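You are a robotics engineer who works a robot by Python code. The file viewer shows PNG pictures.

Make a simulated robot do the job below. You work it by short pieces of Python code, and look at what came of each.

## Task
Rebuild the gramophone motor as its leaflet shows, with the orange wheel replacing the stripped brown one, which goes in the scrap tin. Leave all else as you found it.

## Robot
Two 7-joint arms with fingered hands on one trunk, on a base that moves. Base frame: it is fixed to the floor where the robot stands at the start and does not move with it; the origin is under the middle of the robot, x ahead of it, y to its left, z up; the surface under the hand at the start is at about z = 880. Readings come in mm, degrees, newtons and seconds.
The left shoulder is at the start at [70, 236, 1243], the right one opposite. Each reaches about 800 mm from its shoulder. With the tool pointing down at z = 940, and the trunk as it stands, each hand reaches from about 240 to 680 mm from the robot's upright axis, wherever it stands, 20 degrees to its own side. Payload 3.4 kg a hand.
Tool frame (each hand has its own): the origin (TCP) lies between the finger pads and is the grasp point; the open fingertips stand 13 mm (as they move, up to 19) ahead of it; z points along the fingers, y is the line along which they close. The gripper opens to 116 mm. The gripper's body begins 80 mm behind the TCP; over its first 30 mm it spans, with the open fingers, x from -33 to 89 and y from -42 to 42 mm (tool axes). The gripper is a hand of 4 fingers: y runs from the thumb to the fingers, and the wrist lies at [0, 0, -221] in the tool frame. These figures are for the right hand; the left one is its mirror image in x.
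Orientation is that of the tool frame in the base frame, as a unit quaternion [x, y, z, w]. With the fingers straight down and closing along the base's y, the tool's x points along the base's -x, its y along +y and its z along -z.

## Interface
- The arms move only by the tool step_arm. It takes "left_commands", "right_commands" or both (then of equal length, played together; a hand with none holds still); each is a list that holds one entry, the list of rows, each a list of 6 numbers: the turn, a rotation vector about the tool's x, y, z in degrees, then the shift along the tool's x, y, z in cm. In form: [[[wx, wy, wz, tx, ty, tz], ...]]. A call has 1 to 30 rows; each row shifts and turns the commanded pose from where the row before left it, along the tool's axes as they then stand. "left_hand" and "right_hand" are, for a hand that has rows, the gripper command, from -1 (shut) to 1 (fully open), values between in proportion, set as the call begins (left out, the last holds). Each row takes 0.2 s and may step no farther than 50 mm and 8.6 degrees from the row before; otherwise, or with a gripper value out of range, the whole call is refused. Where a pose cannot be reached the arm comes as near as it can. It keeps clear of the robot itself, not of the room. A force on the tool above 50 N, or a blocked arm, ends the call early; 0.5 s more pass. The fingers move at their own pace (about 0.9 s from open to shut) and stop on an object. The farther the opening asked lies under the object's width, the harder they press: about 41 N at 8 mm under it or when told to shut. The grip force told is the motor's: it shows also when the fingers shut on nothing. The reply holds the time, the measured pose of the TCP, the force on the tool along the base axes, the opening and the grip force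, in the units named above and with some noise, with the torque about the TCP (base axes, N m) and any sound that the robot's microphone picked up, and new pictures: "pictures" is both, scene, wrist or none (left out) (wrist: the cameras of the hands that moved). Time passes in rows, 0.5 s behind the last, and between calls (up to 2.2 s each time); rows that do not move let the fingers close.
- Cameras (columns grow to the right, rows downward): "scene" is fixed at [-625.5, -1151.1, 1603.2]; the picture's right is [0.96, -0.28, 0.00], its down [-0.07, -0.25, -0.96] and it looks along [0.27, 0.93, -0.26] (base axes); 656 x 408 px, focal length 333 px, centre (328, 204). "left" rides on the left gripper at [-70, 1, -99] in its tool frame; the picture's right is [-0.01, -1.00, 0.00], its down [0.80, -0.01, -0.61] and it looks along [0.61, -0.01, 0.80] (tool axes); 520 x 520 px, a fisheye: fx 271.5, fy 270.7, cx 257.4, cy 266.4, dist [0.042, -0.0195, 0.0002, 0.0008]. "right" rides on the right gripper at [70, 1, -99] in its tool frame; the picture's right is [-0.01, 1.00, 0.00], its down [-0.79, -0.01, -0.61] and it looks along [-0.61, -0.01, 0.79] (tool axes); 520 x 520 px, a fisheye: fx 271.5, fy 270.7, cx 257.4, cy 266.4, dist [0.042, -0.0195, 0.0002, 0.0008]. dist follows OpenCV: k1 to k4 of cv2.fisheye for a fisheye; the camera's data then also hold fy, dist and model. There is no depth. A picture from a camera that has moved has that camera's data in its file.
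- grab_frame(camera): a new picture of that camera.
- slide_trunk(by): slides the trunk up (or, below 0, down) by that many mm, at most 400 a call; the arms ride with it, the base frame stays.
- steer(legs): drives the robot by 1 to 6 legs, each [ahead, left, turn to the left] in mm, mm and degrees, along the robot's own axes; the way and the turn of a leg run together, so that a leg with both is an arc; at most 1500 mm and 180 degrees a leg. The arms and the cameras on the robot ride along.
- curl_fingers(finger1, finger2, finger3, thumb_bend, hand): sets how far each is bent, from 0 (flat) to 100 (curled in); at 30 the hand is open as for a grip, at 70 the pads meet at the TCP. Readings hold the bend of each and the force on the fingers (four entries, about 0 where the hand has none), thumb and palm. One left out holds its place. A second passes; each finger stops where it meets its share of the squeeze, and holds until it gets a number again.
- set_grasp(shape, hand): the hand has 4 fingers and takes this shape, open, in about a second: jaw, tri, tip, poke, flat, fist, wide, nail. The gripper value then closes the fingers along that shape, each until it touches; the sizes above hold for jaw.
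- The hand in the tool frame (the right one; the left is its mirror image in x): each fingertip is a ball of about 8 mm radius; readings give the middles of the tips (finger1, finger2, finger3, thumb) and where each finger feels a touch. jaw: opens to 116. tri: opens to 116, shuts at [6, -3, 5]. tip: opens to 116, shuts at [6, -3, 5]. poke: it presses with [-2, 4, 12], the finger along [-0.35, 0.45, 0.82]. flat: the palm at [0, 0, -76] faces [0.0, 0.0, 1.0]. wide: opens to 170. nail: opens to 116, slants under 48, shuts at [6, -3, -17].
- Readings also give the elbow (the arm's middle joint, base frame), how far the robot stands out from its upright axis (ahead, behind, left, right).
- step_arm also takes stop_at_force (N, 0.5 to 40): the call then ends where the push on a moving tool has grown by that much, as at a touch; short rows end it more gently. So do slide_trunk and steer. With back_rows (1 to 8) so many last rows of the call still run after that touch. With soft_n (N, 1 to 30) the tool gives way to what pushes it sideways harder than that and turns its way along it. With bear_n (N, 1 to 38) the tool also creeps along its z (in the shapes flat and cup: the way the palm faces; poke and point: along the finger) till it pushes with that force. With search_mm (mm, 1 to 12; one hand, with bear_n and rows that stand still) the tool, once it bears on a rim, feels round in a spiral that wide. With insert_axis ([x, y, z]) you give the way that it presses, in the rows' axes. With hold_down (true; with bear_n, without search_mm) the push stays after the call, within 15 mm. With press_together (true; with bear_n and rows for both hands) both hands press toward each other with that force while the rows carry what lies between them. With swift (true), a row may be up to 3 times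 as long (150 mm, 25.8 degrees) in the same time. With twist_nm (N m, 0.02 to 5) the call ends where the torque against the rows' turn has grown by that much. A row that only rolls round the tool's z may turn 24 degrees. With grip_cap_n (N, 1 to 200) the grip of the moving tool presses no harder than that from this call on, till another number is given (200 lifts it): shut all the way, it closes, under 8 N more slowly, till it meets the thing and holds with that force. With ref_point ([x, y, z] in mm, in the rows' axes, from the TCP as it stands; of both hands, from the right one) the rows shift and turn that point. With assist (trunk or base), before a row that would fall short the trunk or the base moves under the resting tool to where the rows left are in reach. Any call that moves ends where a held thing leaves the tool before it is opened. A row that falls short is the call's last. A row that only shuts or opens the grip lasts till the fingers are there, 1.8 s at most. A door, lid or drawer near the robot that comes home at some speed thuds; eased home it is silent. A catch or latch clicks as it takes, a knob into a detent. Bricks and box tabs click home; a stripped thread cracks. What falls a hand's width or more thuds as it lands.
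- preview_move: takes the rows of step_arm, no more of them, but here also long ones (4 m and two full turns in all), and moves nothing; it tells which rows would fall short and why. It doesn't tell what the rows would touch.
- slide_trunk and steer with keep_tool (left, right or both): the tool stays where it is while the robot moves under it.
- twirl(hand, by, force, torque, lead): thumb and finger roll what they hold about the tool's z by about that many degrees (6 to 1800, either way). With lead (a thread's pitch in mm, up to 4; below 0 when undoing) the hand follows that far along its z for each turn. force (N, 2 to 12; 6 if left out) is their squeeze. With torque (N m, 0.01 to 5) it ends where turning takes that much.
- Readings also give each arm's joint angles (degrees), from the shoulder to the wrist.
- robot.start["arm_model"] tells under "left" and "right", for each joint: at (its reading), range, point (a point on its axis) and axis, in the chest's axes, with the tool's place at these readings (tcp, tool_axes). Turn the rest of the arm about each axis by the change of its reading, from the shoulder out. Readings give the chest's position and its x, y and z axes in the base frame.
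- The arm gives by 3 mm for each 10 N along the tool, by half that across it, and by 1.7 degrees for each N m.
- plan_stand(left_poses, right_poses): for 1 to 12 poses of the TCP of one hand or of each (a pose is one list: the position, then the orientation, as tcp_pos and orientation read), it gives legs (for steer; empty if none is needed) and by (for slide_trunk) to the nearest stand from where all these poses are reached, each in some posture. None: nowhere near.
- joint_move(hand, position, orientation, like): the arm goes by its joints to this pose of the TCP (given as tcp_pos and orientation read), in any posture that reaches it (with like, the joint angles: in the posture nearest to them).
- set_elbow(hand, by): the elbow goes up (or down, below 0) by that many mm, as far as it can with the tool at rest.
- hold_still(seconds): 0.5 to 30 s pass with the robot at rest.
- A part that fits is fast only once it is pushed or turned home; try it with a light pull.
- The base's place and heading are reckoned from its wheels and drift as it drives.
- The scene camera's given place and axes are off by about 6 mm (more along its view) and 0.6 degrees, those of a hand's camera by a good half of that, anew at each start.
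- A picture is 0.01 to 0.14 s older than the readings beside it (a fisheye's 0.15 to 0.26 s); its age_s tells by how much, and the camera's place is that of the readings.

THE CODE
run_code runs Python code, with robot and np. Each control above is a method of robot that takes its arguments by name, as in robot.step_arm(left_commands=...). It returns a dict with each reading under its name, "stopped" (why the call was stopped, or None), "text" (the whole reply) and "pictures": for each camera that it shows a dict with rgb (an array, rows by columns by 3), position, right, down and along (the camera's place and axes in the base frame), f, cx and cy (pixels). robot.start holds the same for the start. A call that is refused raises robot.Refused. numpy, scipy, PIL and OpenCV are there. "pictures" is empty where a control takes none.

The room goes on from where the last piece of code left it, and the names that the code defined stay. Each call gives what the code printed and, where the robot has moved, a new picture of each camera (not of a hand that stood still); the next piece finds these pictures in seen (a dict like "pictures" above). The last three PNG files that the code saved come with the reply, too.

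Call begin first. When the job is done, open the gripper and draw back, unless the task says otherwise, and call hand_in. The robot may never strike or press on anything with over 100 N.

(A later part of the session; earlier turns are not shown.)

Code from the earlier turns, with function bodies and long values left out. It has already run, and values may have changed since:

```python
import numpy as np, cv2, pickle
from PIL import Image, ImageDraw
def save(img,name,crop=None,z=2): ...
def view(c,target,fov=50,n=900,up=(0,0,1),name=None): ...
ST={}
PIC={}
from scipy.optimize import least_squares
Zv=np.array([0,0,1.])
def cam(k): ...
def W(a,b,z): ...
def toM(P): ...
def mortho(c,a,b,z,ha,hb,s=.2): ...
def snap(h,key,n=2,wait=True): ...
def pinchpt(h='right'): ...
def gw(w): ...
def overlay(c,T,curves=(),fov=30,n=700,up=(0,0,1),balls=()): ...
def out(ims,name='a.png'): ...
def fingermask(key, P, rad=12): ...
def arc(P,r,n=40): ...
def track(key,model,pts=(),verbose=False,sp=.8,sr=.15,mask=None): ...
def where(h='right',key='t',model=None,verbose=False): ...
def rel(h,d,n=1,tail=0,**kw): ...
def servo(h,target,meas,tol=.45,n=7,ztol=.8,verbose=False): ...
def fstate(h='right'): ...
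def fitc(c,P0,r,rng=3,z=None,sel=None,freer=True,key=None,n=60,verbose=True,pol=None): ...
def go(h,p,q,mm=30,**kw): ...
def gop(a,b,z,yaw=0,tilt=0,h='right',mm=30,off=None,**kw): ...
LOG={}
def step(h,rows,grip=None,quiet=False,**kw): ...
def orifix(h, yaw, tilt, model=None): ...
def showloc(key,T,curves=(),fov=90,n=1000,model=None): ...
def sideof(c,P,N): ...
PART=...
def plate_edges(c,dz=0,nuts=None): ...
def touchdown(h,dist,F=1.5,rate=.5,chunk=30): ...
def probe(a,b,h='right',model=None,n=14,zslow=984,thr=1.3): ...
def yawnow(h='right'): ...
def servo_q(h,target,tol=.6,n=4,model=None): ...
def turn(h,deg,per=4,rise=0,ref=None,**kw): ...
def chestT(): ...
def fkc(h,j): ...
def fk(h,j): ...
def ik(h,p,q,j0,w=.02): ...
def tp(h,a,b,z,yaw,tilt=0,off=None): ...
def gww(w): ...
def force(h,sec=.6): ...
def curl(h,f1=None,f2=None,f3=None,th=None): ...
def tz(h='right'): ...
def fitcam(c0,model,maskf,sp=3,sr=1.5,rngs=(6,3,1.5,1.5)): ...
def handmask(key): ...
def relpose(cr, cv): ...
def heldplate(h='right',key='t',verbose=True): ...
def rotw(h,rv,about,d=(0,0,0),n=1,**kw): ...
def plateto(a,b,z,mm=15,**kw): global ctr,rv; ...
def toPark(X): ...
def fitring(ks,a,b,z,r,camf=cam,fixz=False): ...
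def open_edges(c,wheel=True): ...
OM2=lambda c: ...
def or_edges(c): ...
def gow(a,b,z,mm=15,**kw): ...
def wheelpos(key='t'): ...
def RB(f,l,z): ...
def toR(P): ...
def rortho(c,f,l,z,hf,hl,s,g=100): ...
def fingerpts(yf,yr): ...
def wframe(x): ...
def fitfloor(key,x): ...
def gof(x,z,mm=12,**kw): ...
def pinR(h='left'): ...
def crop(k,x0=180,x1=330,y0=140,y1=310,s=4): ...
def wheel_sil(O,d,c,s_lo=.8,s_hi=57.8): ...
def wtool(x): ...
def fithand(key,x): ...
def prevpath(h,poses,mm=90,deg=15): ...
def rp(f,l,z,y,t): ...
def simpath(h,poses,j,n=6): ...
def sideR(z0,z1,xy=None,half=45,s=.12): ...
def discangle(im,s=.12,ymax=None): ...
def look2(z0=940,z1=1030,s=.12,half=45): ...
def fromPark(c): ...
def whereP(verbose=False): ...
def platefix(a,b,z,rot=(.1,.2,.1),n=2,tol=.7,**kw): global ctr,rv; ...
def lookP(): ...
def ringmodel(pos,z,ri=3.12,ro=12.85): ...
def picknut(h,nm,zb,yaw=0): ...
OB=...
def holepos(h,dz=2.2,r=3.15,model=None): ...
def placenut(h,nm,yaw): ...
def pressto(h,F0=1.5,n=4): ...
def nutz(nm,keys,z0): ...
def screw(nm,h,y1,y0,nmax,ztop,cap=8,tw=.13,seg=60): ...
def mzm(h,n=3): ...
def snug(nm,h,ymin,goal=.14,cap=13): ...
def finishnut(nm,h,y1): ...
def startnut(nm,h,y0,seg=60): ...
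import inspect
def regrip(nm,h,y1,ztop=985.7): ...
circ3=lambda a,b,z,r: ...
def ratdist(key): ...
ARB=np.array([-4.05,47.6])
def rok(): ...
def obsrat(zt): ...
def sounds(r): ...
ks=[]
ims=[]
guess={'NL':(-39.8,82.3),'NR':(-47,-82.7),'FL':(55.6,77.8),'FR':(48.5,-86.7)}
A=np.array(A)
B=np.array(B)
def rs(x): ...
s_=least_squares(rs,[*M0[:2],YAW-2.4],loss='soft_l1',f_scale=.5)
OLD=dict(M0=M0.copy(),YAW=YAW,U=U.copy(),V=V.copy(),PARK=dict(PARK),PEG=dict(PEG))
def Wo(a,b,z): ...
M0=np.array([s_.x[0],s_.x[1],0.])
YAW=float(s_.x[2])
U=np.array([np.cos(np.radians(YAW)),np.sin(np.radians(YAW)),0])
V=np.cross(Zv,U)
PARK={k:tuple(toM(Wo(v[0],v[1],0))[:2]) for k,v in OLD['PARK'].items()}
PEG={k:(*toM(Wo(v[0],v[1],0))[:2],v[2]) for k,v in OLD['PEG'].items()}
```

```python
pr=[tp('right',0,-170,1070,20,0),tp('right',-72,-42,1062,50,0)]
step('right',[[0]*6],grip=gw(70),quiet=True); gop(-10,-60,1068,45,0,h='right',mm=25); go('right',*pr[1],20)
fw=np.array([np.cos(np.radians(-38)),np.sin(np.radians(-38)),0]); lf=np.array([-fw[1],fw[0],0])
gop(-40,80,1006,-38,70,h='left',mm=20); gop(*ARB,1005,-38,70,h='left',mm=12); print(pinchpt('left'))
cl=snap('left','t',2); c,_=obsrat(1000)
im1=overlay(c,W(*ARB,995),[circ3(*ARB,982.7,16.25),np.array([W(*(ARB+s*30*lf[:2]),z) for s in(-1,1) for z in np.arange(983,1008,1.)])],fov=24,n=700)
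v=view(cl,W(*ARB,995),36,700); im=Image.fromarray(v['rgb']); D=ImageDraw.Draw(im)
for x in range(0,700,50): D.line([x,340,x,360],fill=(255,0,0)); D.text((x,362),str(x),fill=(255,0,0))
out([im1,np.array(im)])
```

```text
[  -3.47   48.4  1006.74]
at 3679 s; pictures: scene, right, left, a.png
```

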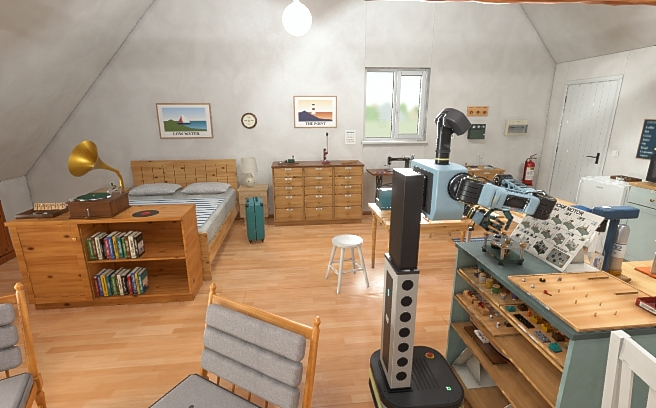

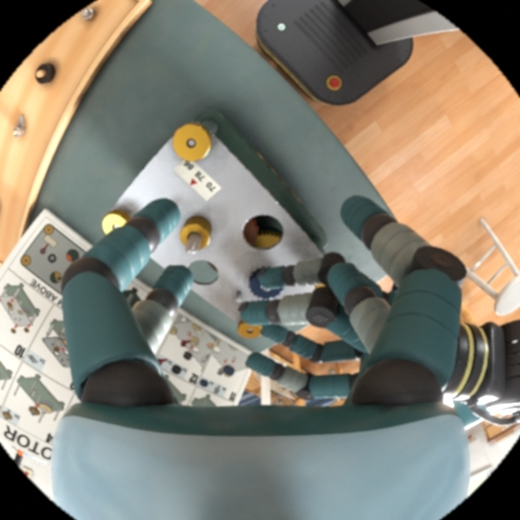

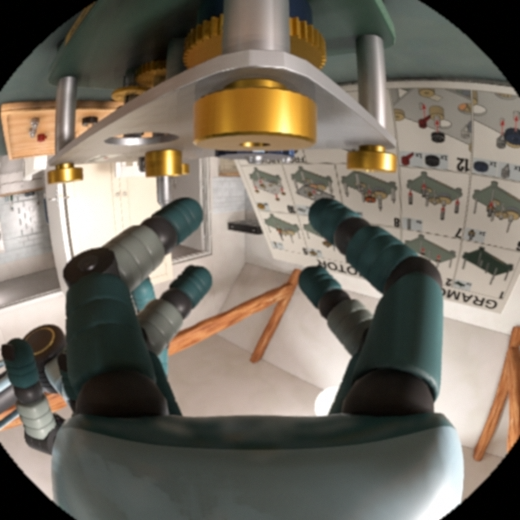

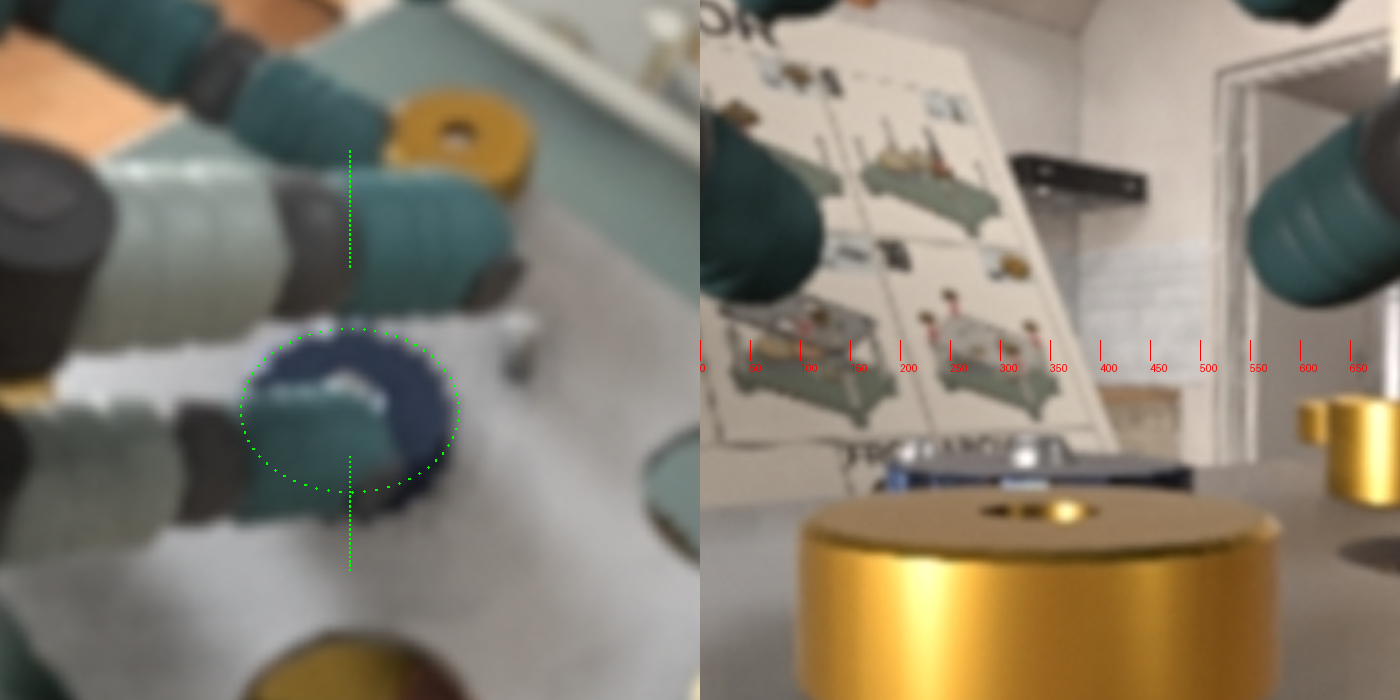

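```python
L='left'
rel(L,fw*1.5-lf*.5+[0,0,-19],3,tail=1); print(pinchpt(L),force(L,.5))
def creepdown(h,n=20,d=.5,thr=1.0):
    F0=force(h,.5)[2]
    for i in range(n):
        rel(h,(0,0,-d)); F=force(h,.5)
        if F[2]-F0>thr: return True,F
    return False,F
rel(L,(0,0,-3),2); hit,F=creepdown(L,14); print(hit,F,pinchpt(L),ST['left_finger forces'])
assert hit
for i in range(4):
    rel(L,(0,0,.45)); F=force(L,.5); print(F)
    if F[2]<.5: break
rel(L,(0,0,.4)); print(pinchpt(L),force(L,.5))
step(L,[[0]*6]*2,grip=gw(28),quiet=True,grip_cap_n=7); F=force(L,.5); print(F); fstate(L)
if np.linalg.norm(F)<2:
    step(L,[[0]*6]*3,grip=gw(21.5),quiet=True,grip_cap_n=7); print(force(L,.5)); fstate(L)
```

```text
[ -3.09  47.   988.93] [-0.09  0.11 -0.28]
True [ 0.   -0.13  1.8 ] [ -4.36  46.65 978.86] [0.1, 0.0, 0.1, 0.0, 0.1, 0.0]
[0.22 0.14 0.08]
[ -4.33  46.72 979.35] [-0.26 -0.33 -0.2 ]
[-0.74 -0.01 -0.19]
  w 27.6 g 0.1 ff [0.7, 0.0, 0.1, 0.0, 0.2, 0.0] tips [[-19.3, 23.6, 4.4], [19.8, 22.4, 6.1], [19.4, -20.8, 5.2], [-18.3, -21.6, 5.0]] {'left_touch': [[-18.5, 16.1, 5.4], None, None, None]}
[-0.47 -0.72  0.01]
  w 22.9 g 6.9 ff [7.0, 0.0, 0.0, 0.0, 6.5, 0.0] tips [[-19.6, 20.8, 4.5], [18.0, 9.2, 0.4], [18.8, -9.4, 1.2], [-18.0, -20.6, 3.6]] {'left_touch': [[-18.4, 16.4, 5.3], None, None, [-17.4, -14.6, 4.1]]}
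at 3695 s; pictures: scene, left
```

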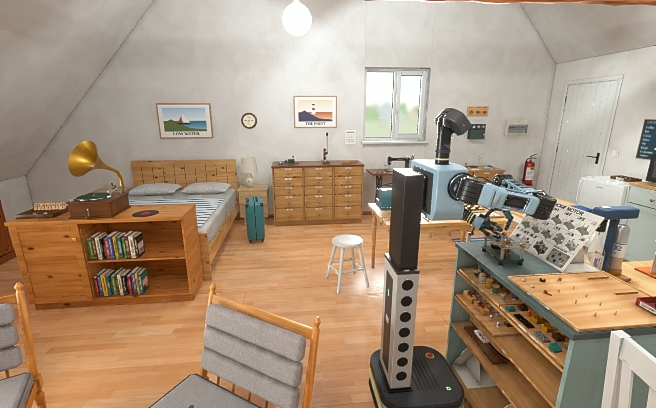

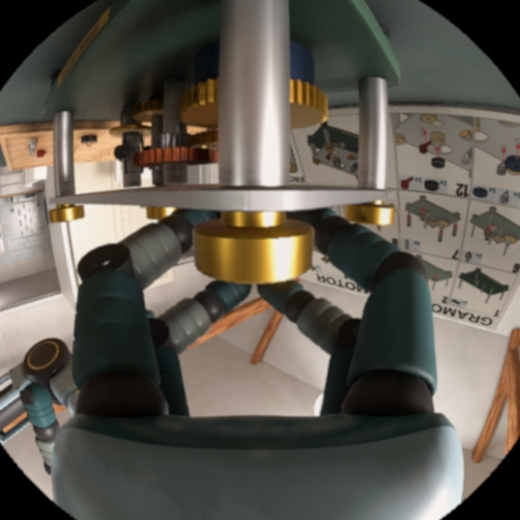

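```python
up=0
for i in range(9):
    rel(L,(0,0,.45)); up+=.45; F=force(L,.6); ff=ST['left_finger forces']; print(round(up,2),F,ff[0],ff[4],pinchpt(L),ST['left_touch'][0],ST['left_touch'][3])
    if F[2]<-2.8 or min(ff[0],ff[4])<4: break
c,im=obsrat(982.7); out([np.clip(im.astype(float)*1.6,0,255).astype(np.uint8)])
```

```text
0.45 [-1.88 -1.7   0.41] 8.2 5.6 [ -2.77  47.25 980.21] [-19.1, 15.9, 5.6] [-17.6, -13.9, 3.8]
0.9 [-1.23 -0.91  0.35] 7.5 6.2 [ -2.92  47.13 980.34] [-19.2, 15.3, 4.6] [-18.7, -13.9, 4.3]
1.35 [-1.15 -0.61 -2.08] 7.3 6.4 [ -3.07  46.89 981.34] [-19.4, 15.9, 4.5] [-18.8, -14.1, 4.6]
1.8 [-0.99 -0.02 -1.55] 7.3 6.4 [ -3.07  46.88 981.33] [-18.5, 16.2, 4.8] [-19.0, -14.1, 3.9]
2.25 [-1.15 -0.12 -3.59] 7.3 6.3 [ -2.97  46.91 981.8 ] [-19.1, 16.2, 5.1] [-18.7, -14.5, 3.3]
at 3701 s; pictures: scene, a.png
```

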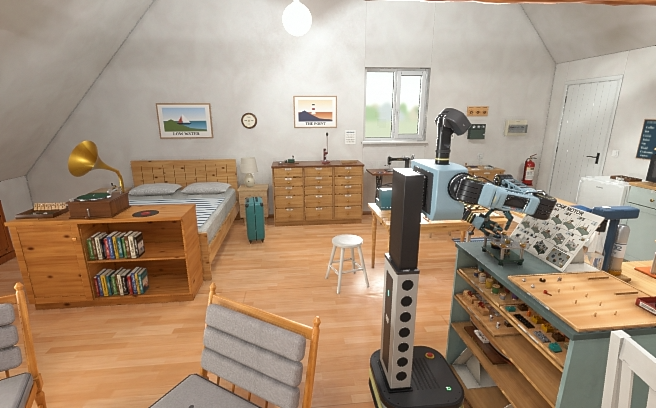

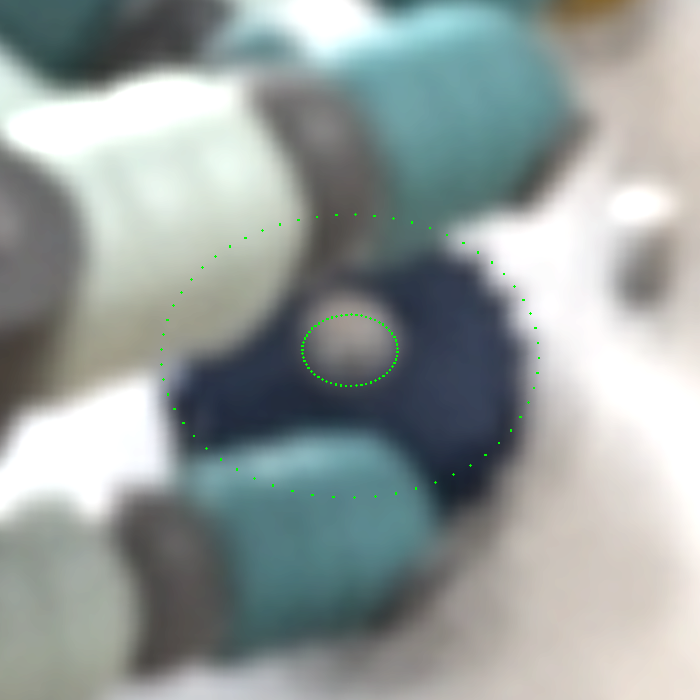

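```python
rel(L,(0,0,-1.5),2); print(force(L,.5))
step(L,[[0]*6]*2,grip=gw(42),quiet=True,grip_cap_n=6); rel(L,(0,0,17),3,tail=1); print(pinchpt(L))
step(L,[[0]*6]*2,grip=gw(6),quiet=True); rel(L,(0,0,-4),1)
hit,F=creepdown(L,16); print(hit,F,pinchpt(L))
if hit:
    for i in range(8):
        rel(L,(0,0,-.7)); F=force(L,.5); print(F,pinchpt(L)[2])
        if F[2]>11 or np.hypot(F[0],F[1])>4: break
rel(L,(0,0,22),4); gop(-60,150,1015,-40,70,h=L,mm=20); gop(-40,300,1030,-40,70,h=L,mm=30); step(L,[[0]*6],grip=gw(60),quiet=True); print(pinchpt(L))
```

```text
[-1.47 -1.64  0.07]
[ -2.6   47.24 997.06]
True [-0.56  0.22  2.09] [ -3.49  47.51 988.39]
[-1.09  0.04  4.75] 988.3099306376822
[-1.02  0.25  4.73] 988.2214254632578
[-1.58 -0.05  7.88] 989.2087307150962
[-1.1  -0.21  8.  ] 989.1446525220477
[-1.52 -0.39 10.26] 989.7124325330974
[-0.65 -0.07 12.7 ] 989.5848130900224
[ -38.08  298.64 1034.02]
at 3727 s; pictures: scene, left
```

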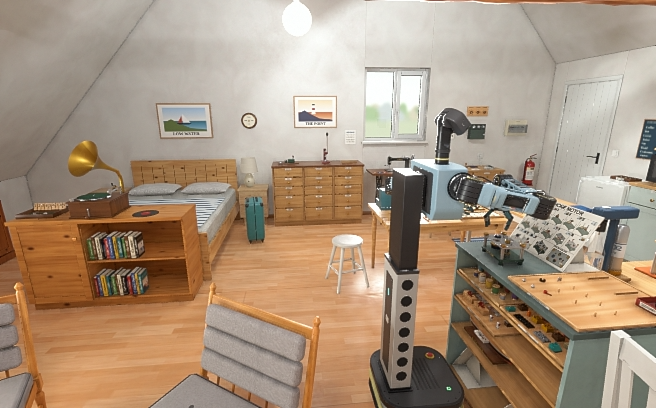

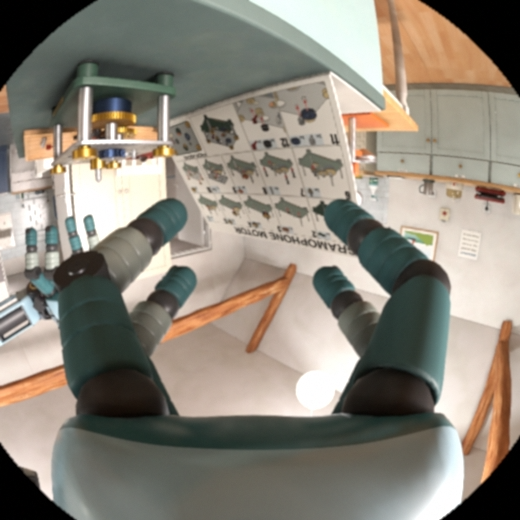

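```python
from contextlib import contextmanager
@contextmanager
def oldframe():
    global M0,YAW,U,V
    sv=(M0,YAW,U,V); M0,YAW,U,V=OLD['M0'],OLD['YAW'],OLD['U'],OLD['V']
    try: yield
    finally: M0,YAW,U,V=sv
print({k:LOG[k] for k in('pawl_put','lever_put','collar_put')})
def gridim(im,a0,b0,ha,hb,s,st=5):
    im=Image.fromarray(im); D=ImageDraw.Draw(im)
    for a in np.arange(np.ceil((a0-ha)/st)*st,a0+ha,st):
        for b in np.arange(np.ceil((b0-hb)/st)*st,b0+hb,st):
            u=(b0+hb-b)/s; v=(a0+ha-a)/s; D.point([u,v],fill=(255,0,0)); D.ellipse([u-1,v-1,u+1,v+1],fill=(255,0,0))
            if abs(b-(np.ceil((b0-hb)/st)*st))<.1: D.text((u-22,v-5),'%d'%a,fill=(255,255,0))
            if abs(a-(np.ceil((a0-ha)/st)*st))<.1: D.text((u-6,v-14),'%d'%b,fill=(255,255,0))
    return np.array(im)
with oldframe():
    best=[]
    for k in PIC:
        if k[:2] in('ra','la') and k[2:].isdigit() or k in('pawl_pre','pawl_grip','ratchet_pre'):
            d=toM(PIC[k]['position'])-[18,40,978]; best.append((round(float(np.degrees(np.arctan2(np.hypot(d[0],d[1]),d[2])))),round(float(np.linalg.norm(d))),k,bool(fingermask(k,W(15,38,978))[0])))
    print(sorted(best)[:12])
    sel=[b[2] for b in sorted(best) if b[3]][:3]
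    ims=[]
    for k in sel:
        c=track(k,plate_edges); ims.append(gridim(mortho(c,14,42,979,24,20,.08),14,42,24,20,.08))
out(ims); print(sel)
k='leaf5'; save(PIC[k]['rgb'][::-1,::-1],'b.png',(190,300,400,450),5)
```

```text
{'pawl_put': array([ 107.31, -273.06,  899.22]), 'lever_put': array([ -34.44, -370.37,  900.03]), 'collar_put': array([  26.03, -274.7 ,  900.02])}
[(9, 175, 'la8', True), (9, 186, 'ra8', True), (11, 202, 'la7', True), (12, 189, 'la5', True), (12, 195, 'la10', True), (12, 201, 'la9', True), (12, 201, 'ra11', True), (13, 200, 'ra6', True), (15, 192, 'ra4', True), (16, 214, 'la2', True), (16, 214, 'ra14', True), (19, 295, 'ra5', True)]
['la8', 'ra8', 'la7']
at 3727 s; pictures: a.png, b.png
```

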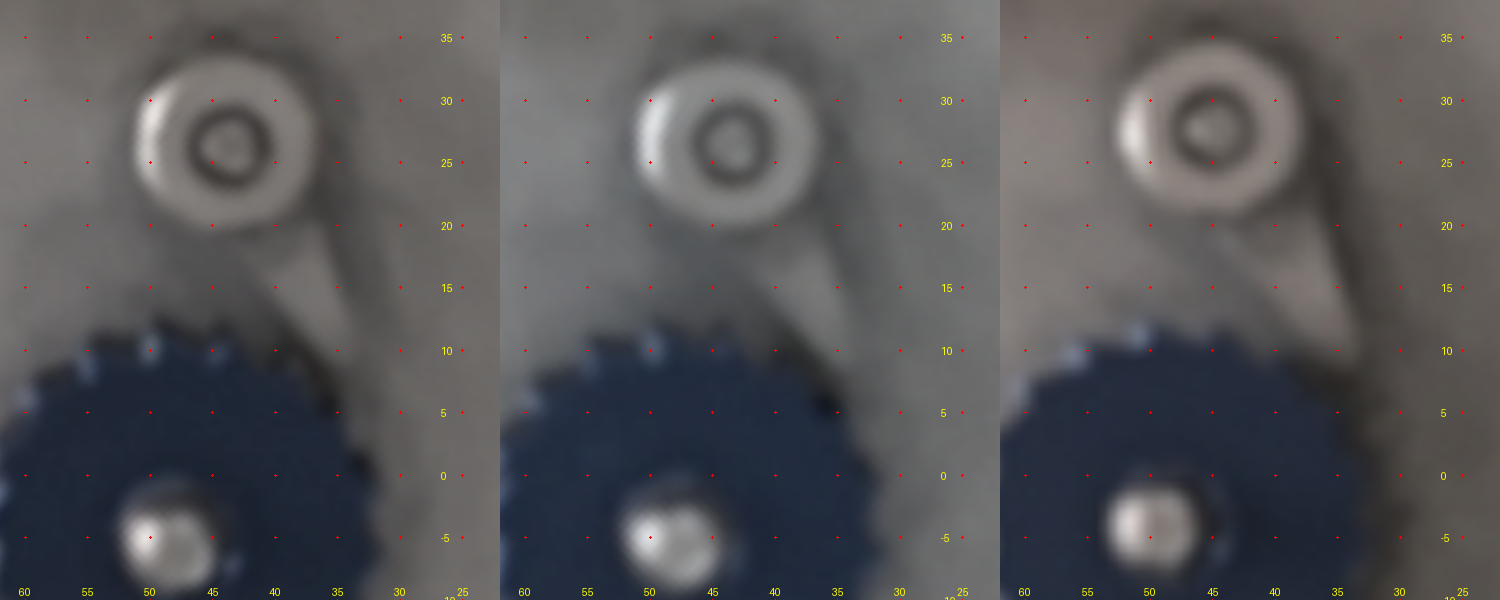

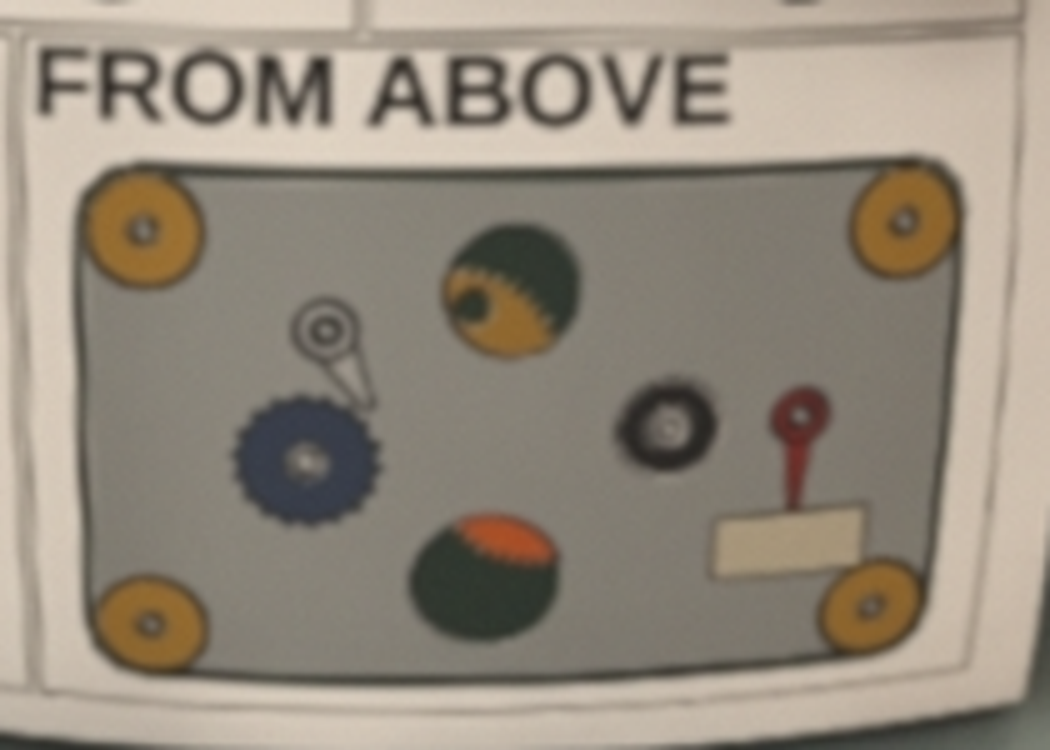

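```python
h='right'
gop(-20,-150,1065,20,0,h=h,mm=30); step(h,[[0]*6],grip=gw(24),quiet=True,grip_cap_n=6)
PW=PEG['F1'][:2]; gop(*PW,1040,0,0,h=h,mm=30); gop(*PW,922,0,0,h=h,mm=20)
c=snap(h,'pw0',2); print(pinchpt(h))
rel(h,(40,0,0),2); c2=snap(h,'pw1',2)
out([gridim(mortho(c,*PW,899.6,26,22,.08),*PW,26,22,.08),gridim(mortho(c2,*PW,899.6,26,22,.08),*PW,26,22,.08)])
rel(h,(-40,0,0),2)
save(PIC['pawl_parked']['rgb'],'b.png',(180,100,340,290),5)
```

```text
[ 113.35 -268.53  922.03]
at 3738 s; pictures: scene, right, a.png, b.png
```

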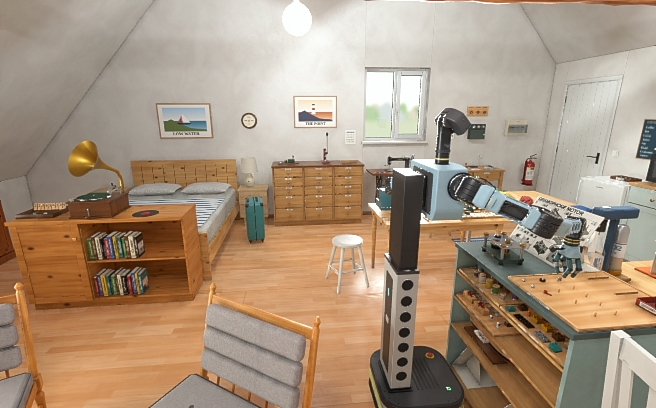

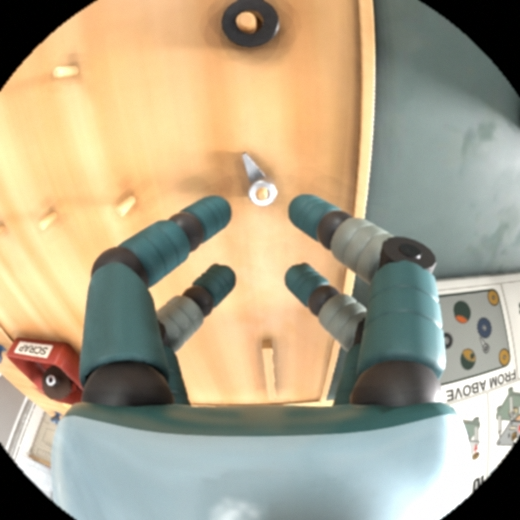

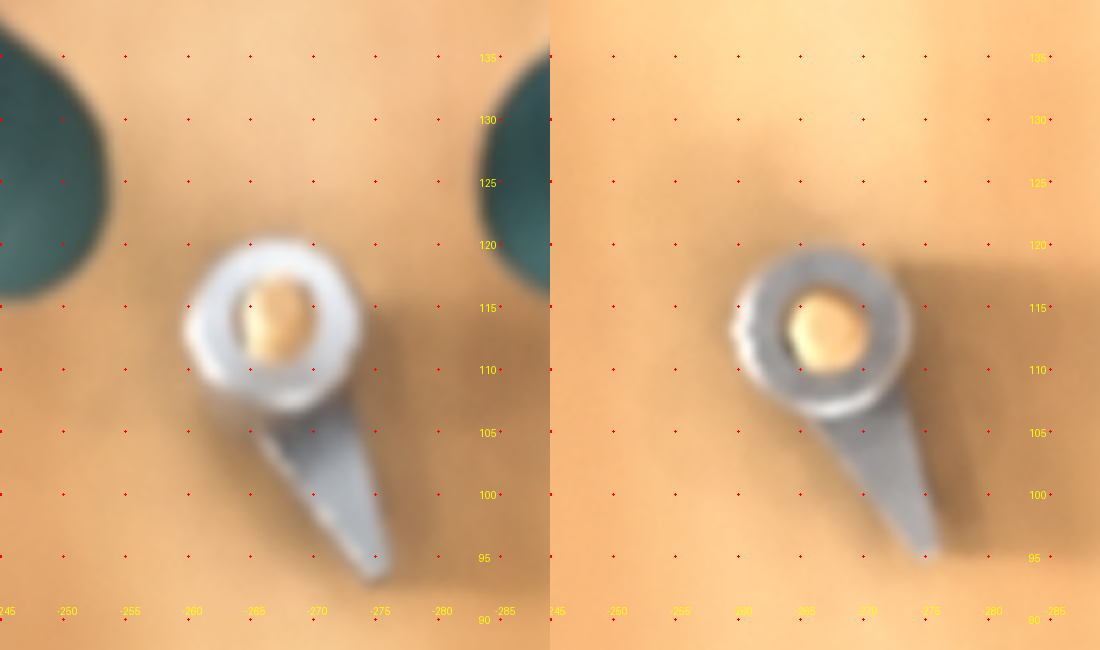

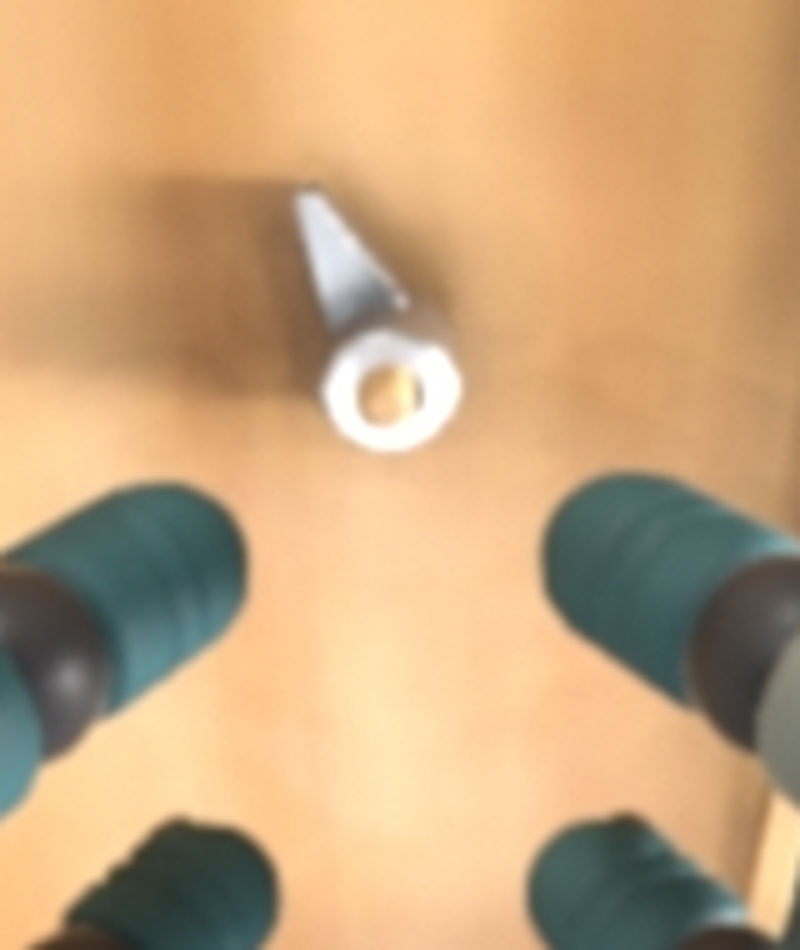

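```python
h='right'
def hubmodel(pos,z,ro=6.75):
    def f(c):
        P2,T2,N2=arc(W(*pos,z),ro,48); m=sideof(c,P2,N2)<.02
        return P2[m],T2[m]
    return f
gop(*PW,914,-5,0,h=h,mm=10); c=snap(h,'t',2)
Ph,rh=fitc(c,W(113.3,-267.1,899.6),6.75,rng=4,sel=lambda N,P:sideof(c,P,N)<.02,freer=False); pos=tuple(toM(Ph)[:2]); M=hubmodel(pos,899.6)
print(servo_q(h,(*pos,902),n=3,tol=.5,model=M))
P=probe(*pos,h=h,model=M,n=12,zslow=899,thr=1.2); print('touch',P)
out([showloc('t',W(*pos,899),fov=30,n=700,model=M)])
```

```text
fitc [ 114.49 -266.05  899.6 ] r 6.74 n 33 med 0.11
[ 0.4  -0.15 -0.64]
    [ 114.03 -265.88  902.75] -0.3
    [ 111.93 -265.53  900.51] 0.0
    [ 114.88 -265.95  900.97] -0.4
    [ 113.1  -266.24  899.02] -0.1
    [ 113.38 -265.47  898.34] 2.8
touch [ 113.38 -265.47  898.34]
at 3746 s; pictures: scene, right, a.png
```

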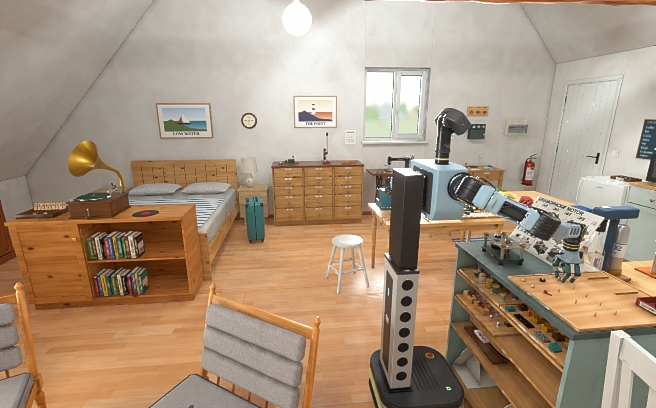

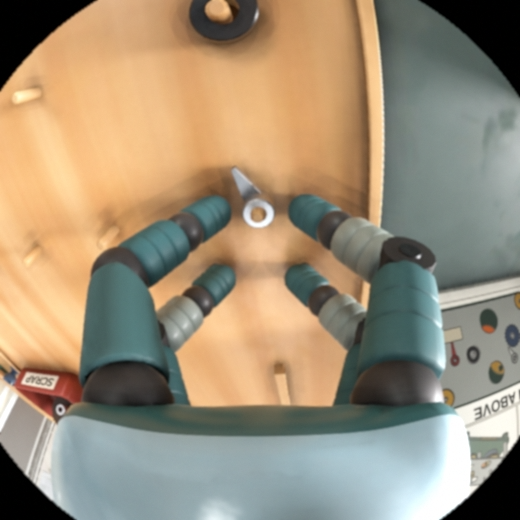

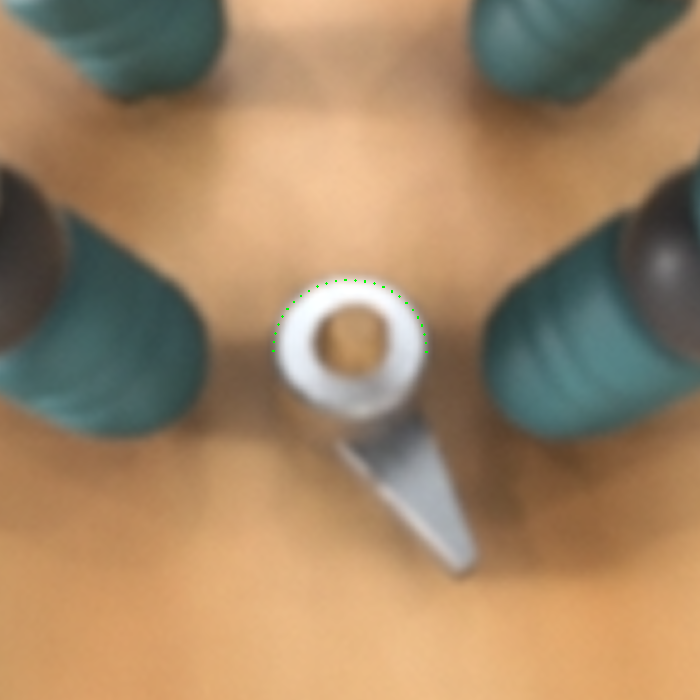

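```python
def clearup(h,extra=.3,d=.4):
    for i in range(6):
        rel(h,(0,0,d)); F=force(h,.5)
        if F[2]<.5: break
    if extra: rel(h,(0,0,extra))
    return F
def closeseq(h,seq,lim=3):
    for w,cp in seq:
        step(h,[[0]*6]*2,grip=gw(w),quiet=True,grip_cap_n=cp); F=force(h,.5); print(w,F); fstate(h)
        if F[2]>lim or np.hypot(F[0],F[1])>5: return False
    return True
print(clearup(h,.35),where(h,model=M)[0])
good=closeseq(h,((13,6),(9,6),(5.5,8)))
c=snap(h,'pw_grip',2); save(c['rgb'],'a.png',(190,140,330,290),5)
```

```text
[-0.37 -0.22  0.17] [ 115.58 -266.46  901.34]
13 [ 0.07 -0.2  -0.11]
  w 13.5 g 0.1 ff [0.0, 0.0, 0.0, 0.1, 0.1, 0.0] tips [[18.9, 15.1, 5.4], [-18.8, 15.2, 4.8], [-19.0, -13.8, 4.2], [18.1, -15.1, 4.4]] {}
9 [ 0.06 -0.05  0.  ]
  w 10.8 g 5.9 ff [4.7, 0.0, 0.0, 0.0, 5.0, 0.1] tips [[18.9, 12.9, 3.8], [-19.2, 7.2, 1.6], [-18.8, -6.8, 1.7], [18.9, -11.4, 4.1]] {'right_touch': [[17.7, 6.3, 4.2], None, None, [19.3, -5.7, 3.6]]}
5.5 [ 0.25 -0.02  0.25]
  w 9.4 g 7.6 ff [6.5, 0.1, 0.0, 0.0, 6.9, 0.0] tips [[18.9, 12.9, 3.8], [-19.4, 6.0, 1.4], [-18.8, -6.8, 1.7], [18.9, -11.4, 4.1]] {'right_touch': [[18.2, 5.4, 3.9], None, None, [18.7, -5.8, 4.3]]}
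at 3755 s; pictures: scene, right, a.png
```

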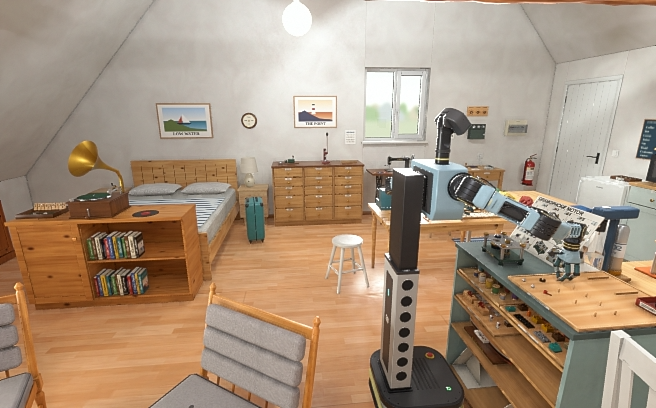

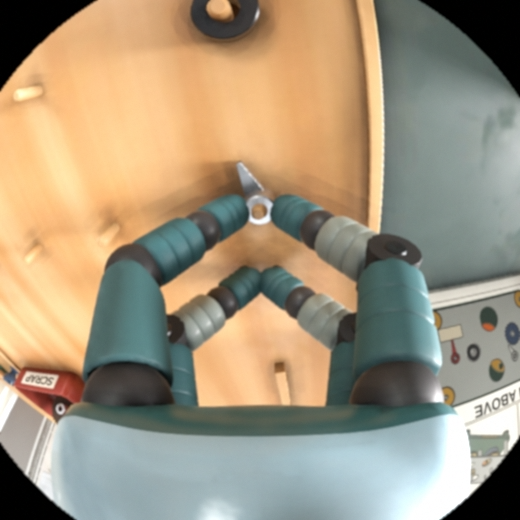

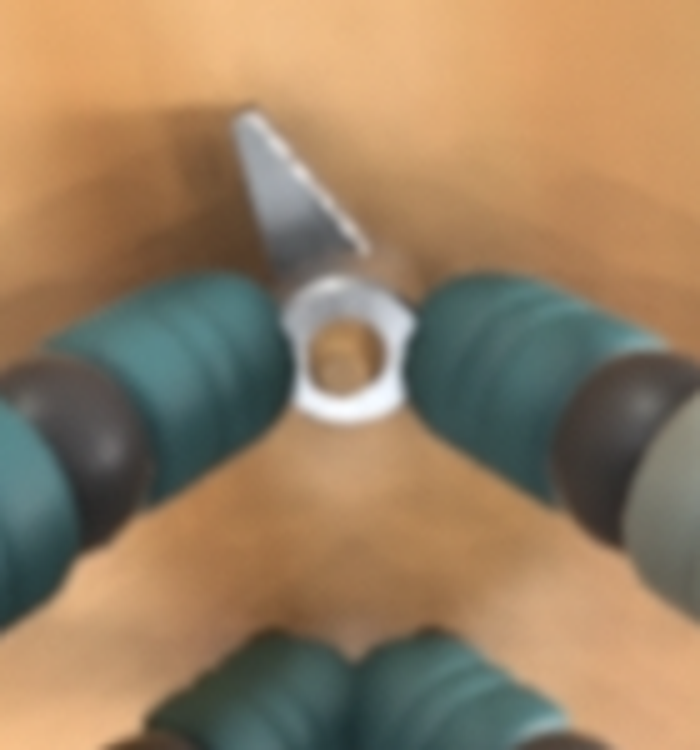

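```python
rel(h,(0,0,5),2); print(force(h,3),tz(h),ST['right_finger forces'])
assert max(tz(h))<6
rel(h,(0,0,12),3); print(force(h,2),tz(h)); c=snap(h,'pw_held',2)
ims=[cv2.resize(PIC[k]['rgb'][140:260,200:320],None,fx=6,fy=6,interpolation=cv2.INTER_CUBIC) for k in('pw_grip','pw_held')]; out(ims)
```

```text
[-0.23 -1.63 -0.62] [4.0, 3.9] [5.9, 0.0, 0.0, 0.0, 7.9, 0.1]
[ 0.05  0.01 -0.25] [4.2, 3.8]
at 3763 s; pictures: scene, right, a.png
```

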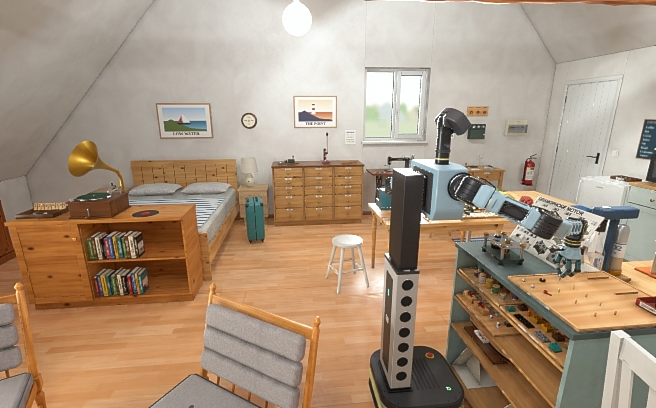

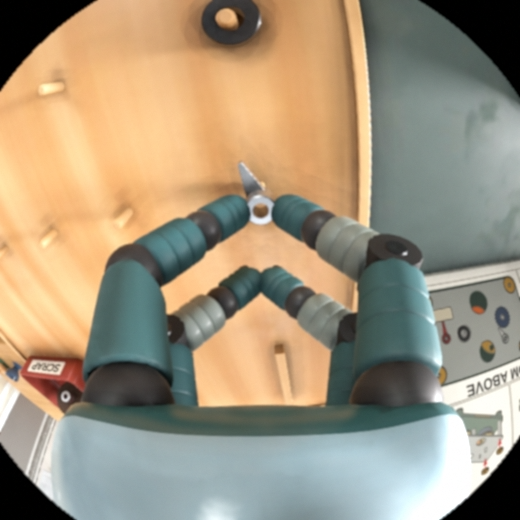

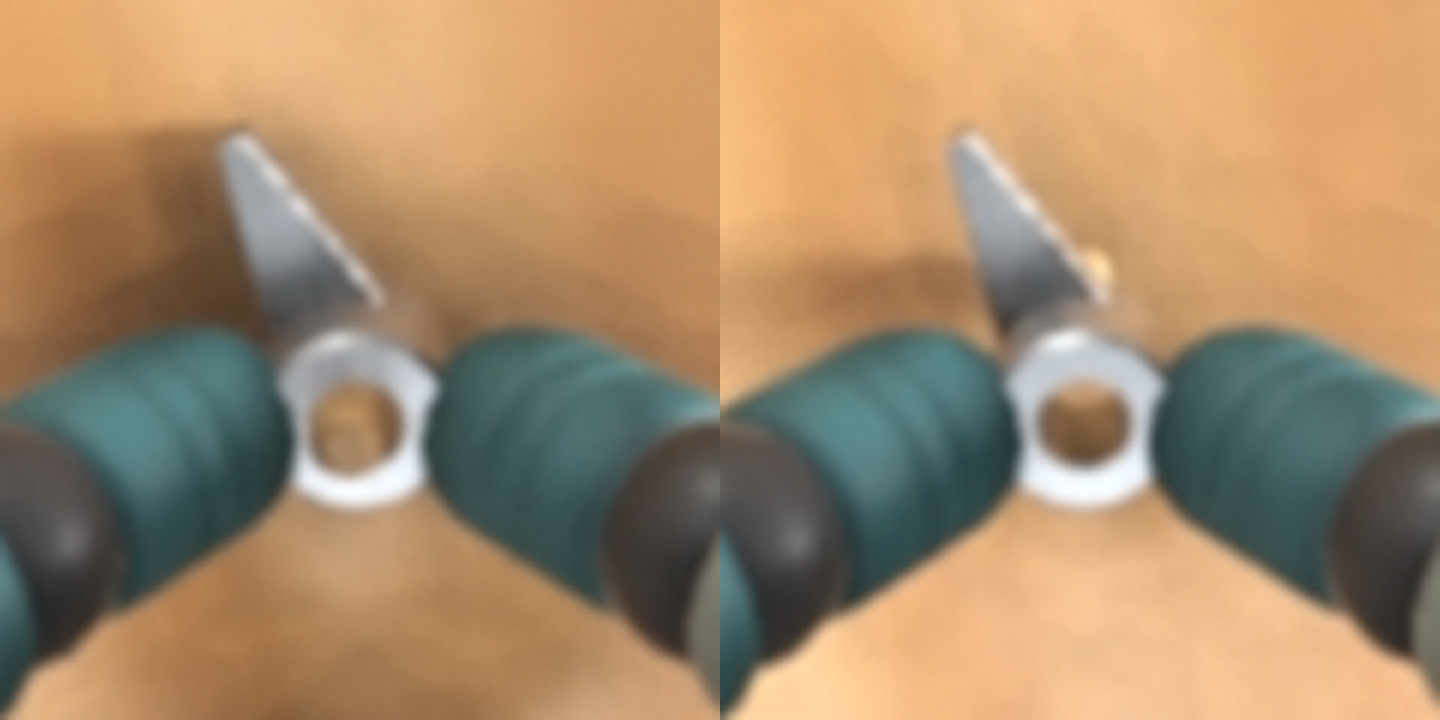

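```python
P=pinchpt(h); gop(P[0],P[1],1030,-5,0,h=h,mm=18); print(tz(h)); gop(60,-120,1032,5,0,h=h,mm=20); gop(*PART['pawl'],1030,11,0,h=h,mm=18); print(tz(h))
gop(*PART['pawl'],1002,11,0,h=h,mm=10); orifix(h,11,0)
hp=lambda:holepos(h,1.8,3.25)
servo(h,(*PART['pawl'],996.5),hp,tol=.35,n=6,ztol=1.0); print(tz(h),hp())
c=PIC['t']['loc']; P=hp(); c=PIC['t']['loc']
out([gridim(mortho(c,16,42,P[2]+1.8-6.5,24,20,.07),16,42,24,20,.07),overlay(c,W(*PART['pawl'],995),[circ3(*PART['pawl'],P[2]+1.8,3.25),circ3(*PART['pawl'],P[2]+1.8,6.75),circ3(*PART['pawl'],984,2.6),circ3(*ARB,982.6,16.25)],fov=28,n=686)])
```

```text
[4.4, 3.4]
[4.4, 4.5]
servo right 6 err [ 0.17  0.18 -0.29]
[3.6, 4.0] [ 26.58  44.23 996.78]
at 3782 s; pictures: scene, right, a.png
```

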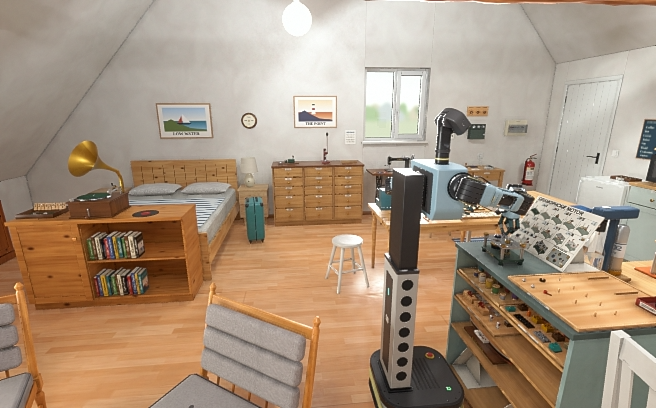

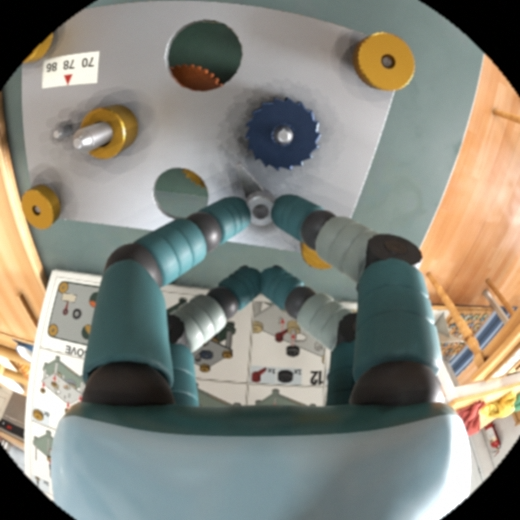

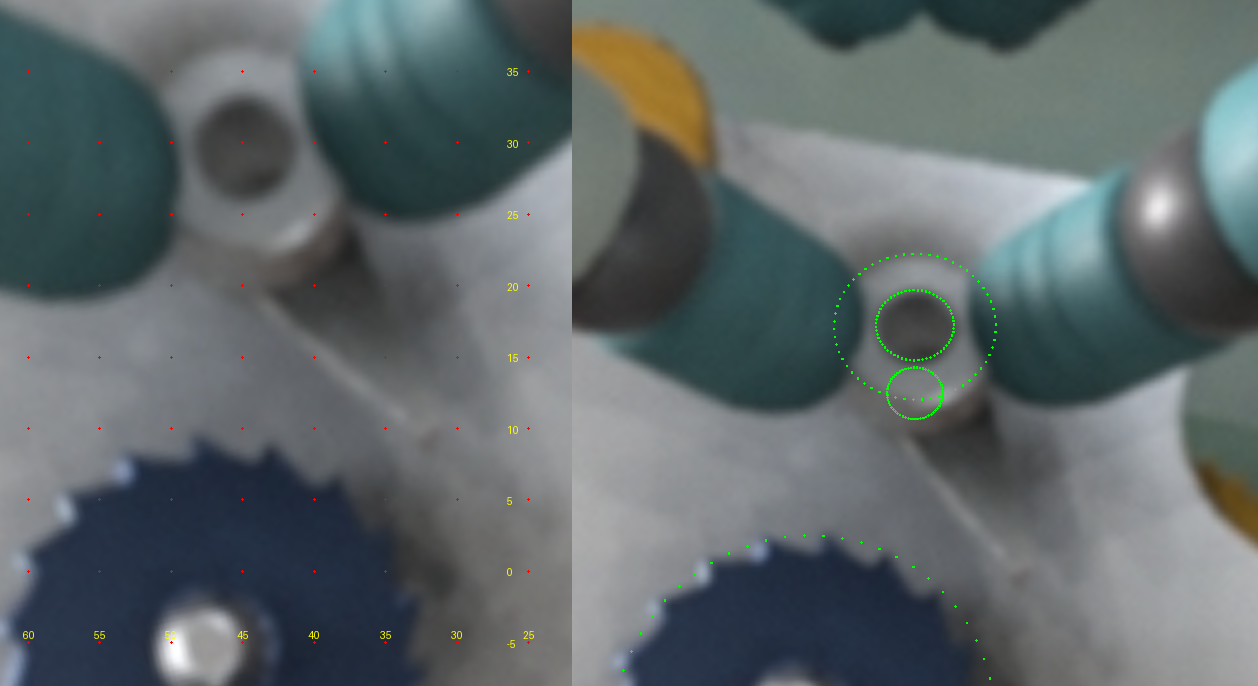

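```python
hit=touchdown(h,12,F=1.5,rate=.4); print(hit,hp(),force(h,.5),tz(h))
c=PIC['t']['loc']; out([overlay(c,W(*PART['pawl'],985),[circ3(*PART['pawl'],984,2.6)],fov=28,n=686)])
```

```text
False [ 27.53  44.42 984.21] [-0.38  0.09 -0.18] [3.9, 3.7]
at 3789 s; pictures: scene, right, a.png
```

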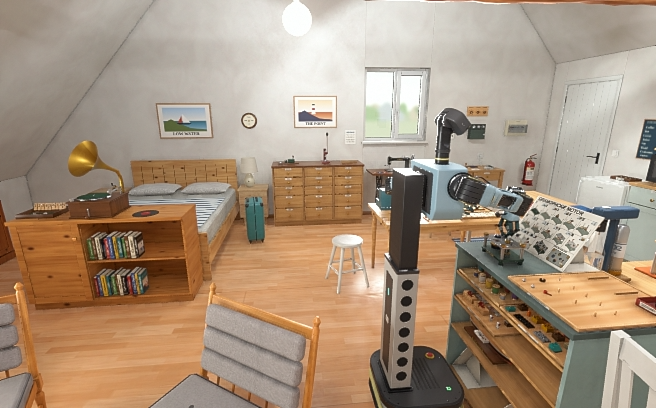

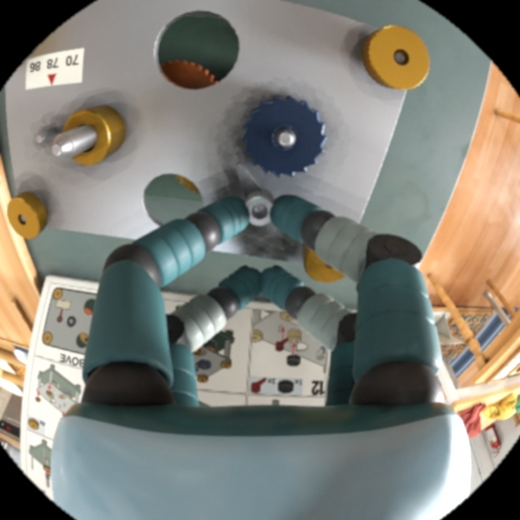

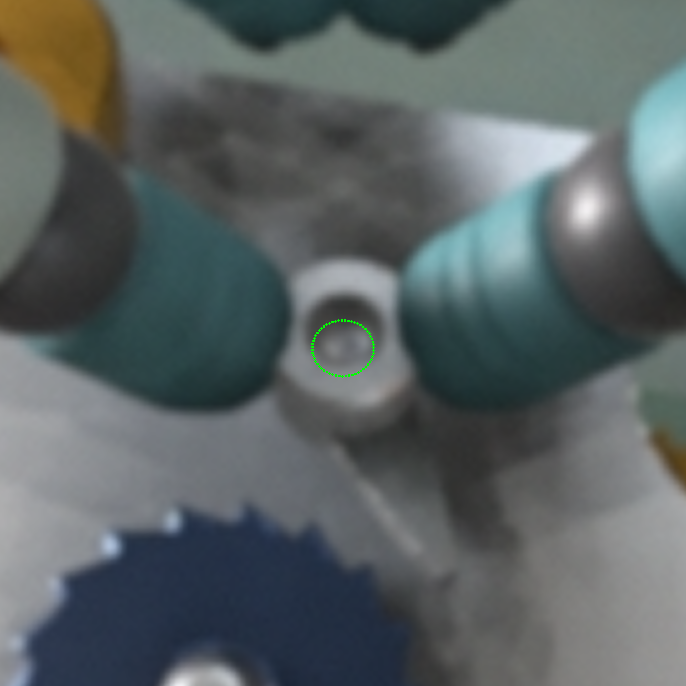

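```python
rel(h,(-.4,0,0)); turn(h,-7.5,1.5,world=True); print(force(h,.5),yawnow(h))
hit,F=creepdown(h,8,.4,1.0); print(hit,F,hp(),tz(h),ST['right_finger forces'])
snap(h,'pw_on',3); c=track('pw_on',plate_edges)
im=gridim(mortho(c,16,42,977.5,24,20,.07),16,42,24,20,.07)
with oldframe(): im2=gridim(mortho(track('pawl_grip',plate_edges),16,42,977.5,24,20,.07),16,42,24,20,.07)
out([im,im2])
```

```text
[-0.04 -0.49 -0.12] 3.852533232867323
True [ 0.57 -0.1   1.14] [ 27.22  44.04 981.86] [3.6, 4.0] [7.0, 0.0, 0.0, 0.0, 7.3, 0.1]
at 3800 s; pictures: scene, right, a.png
```

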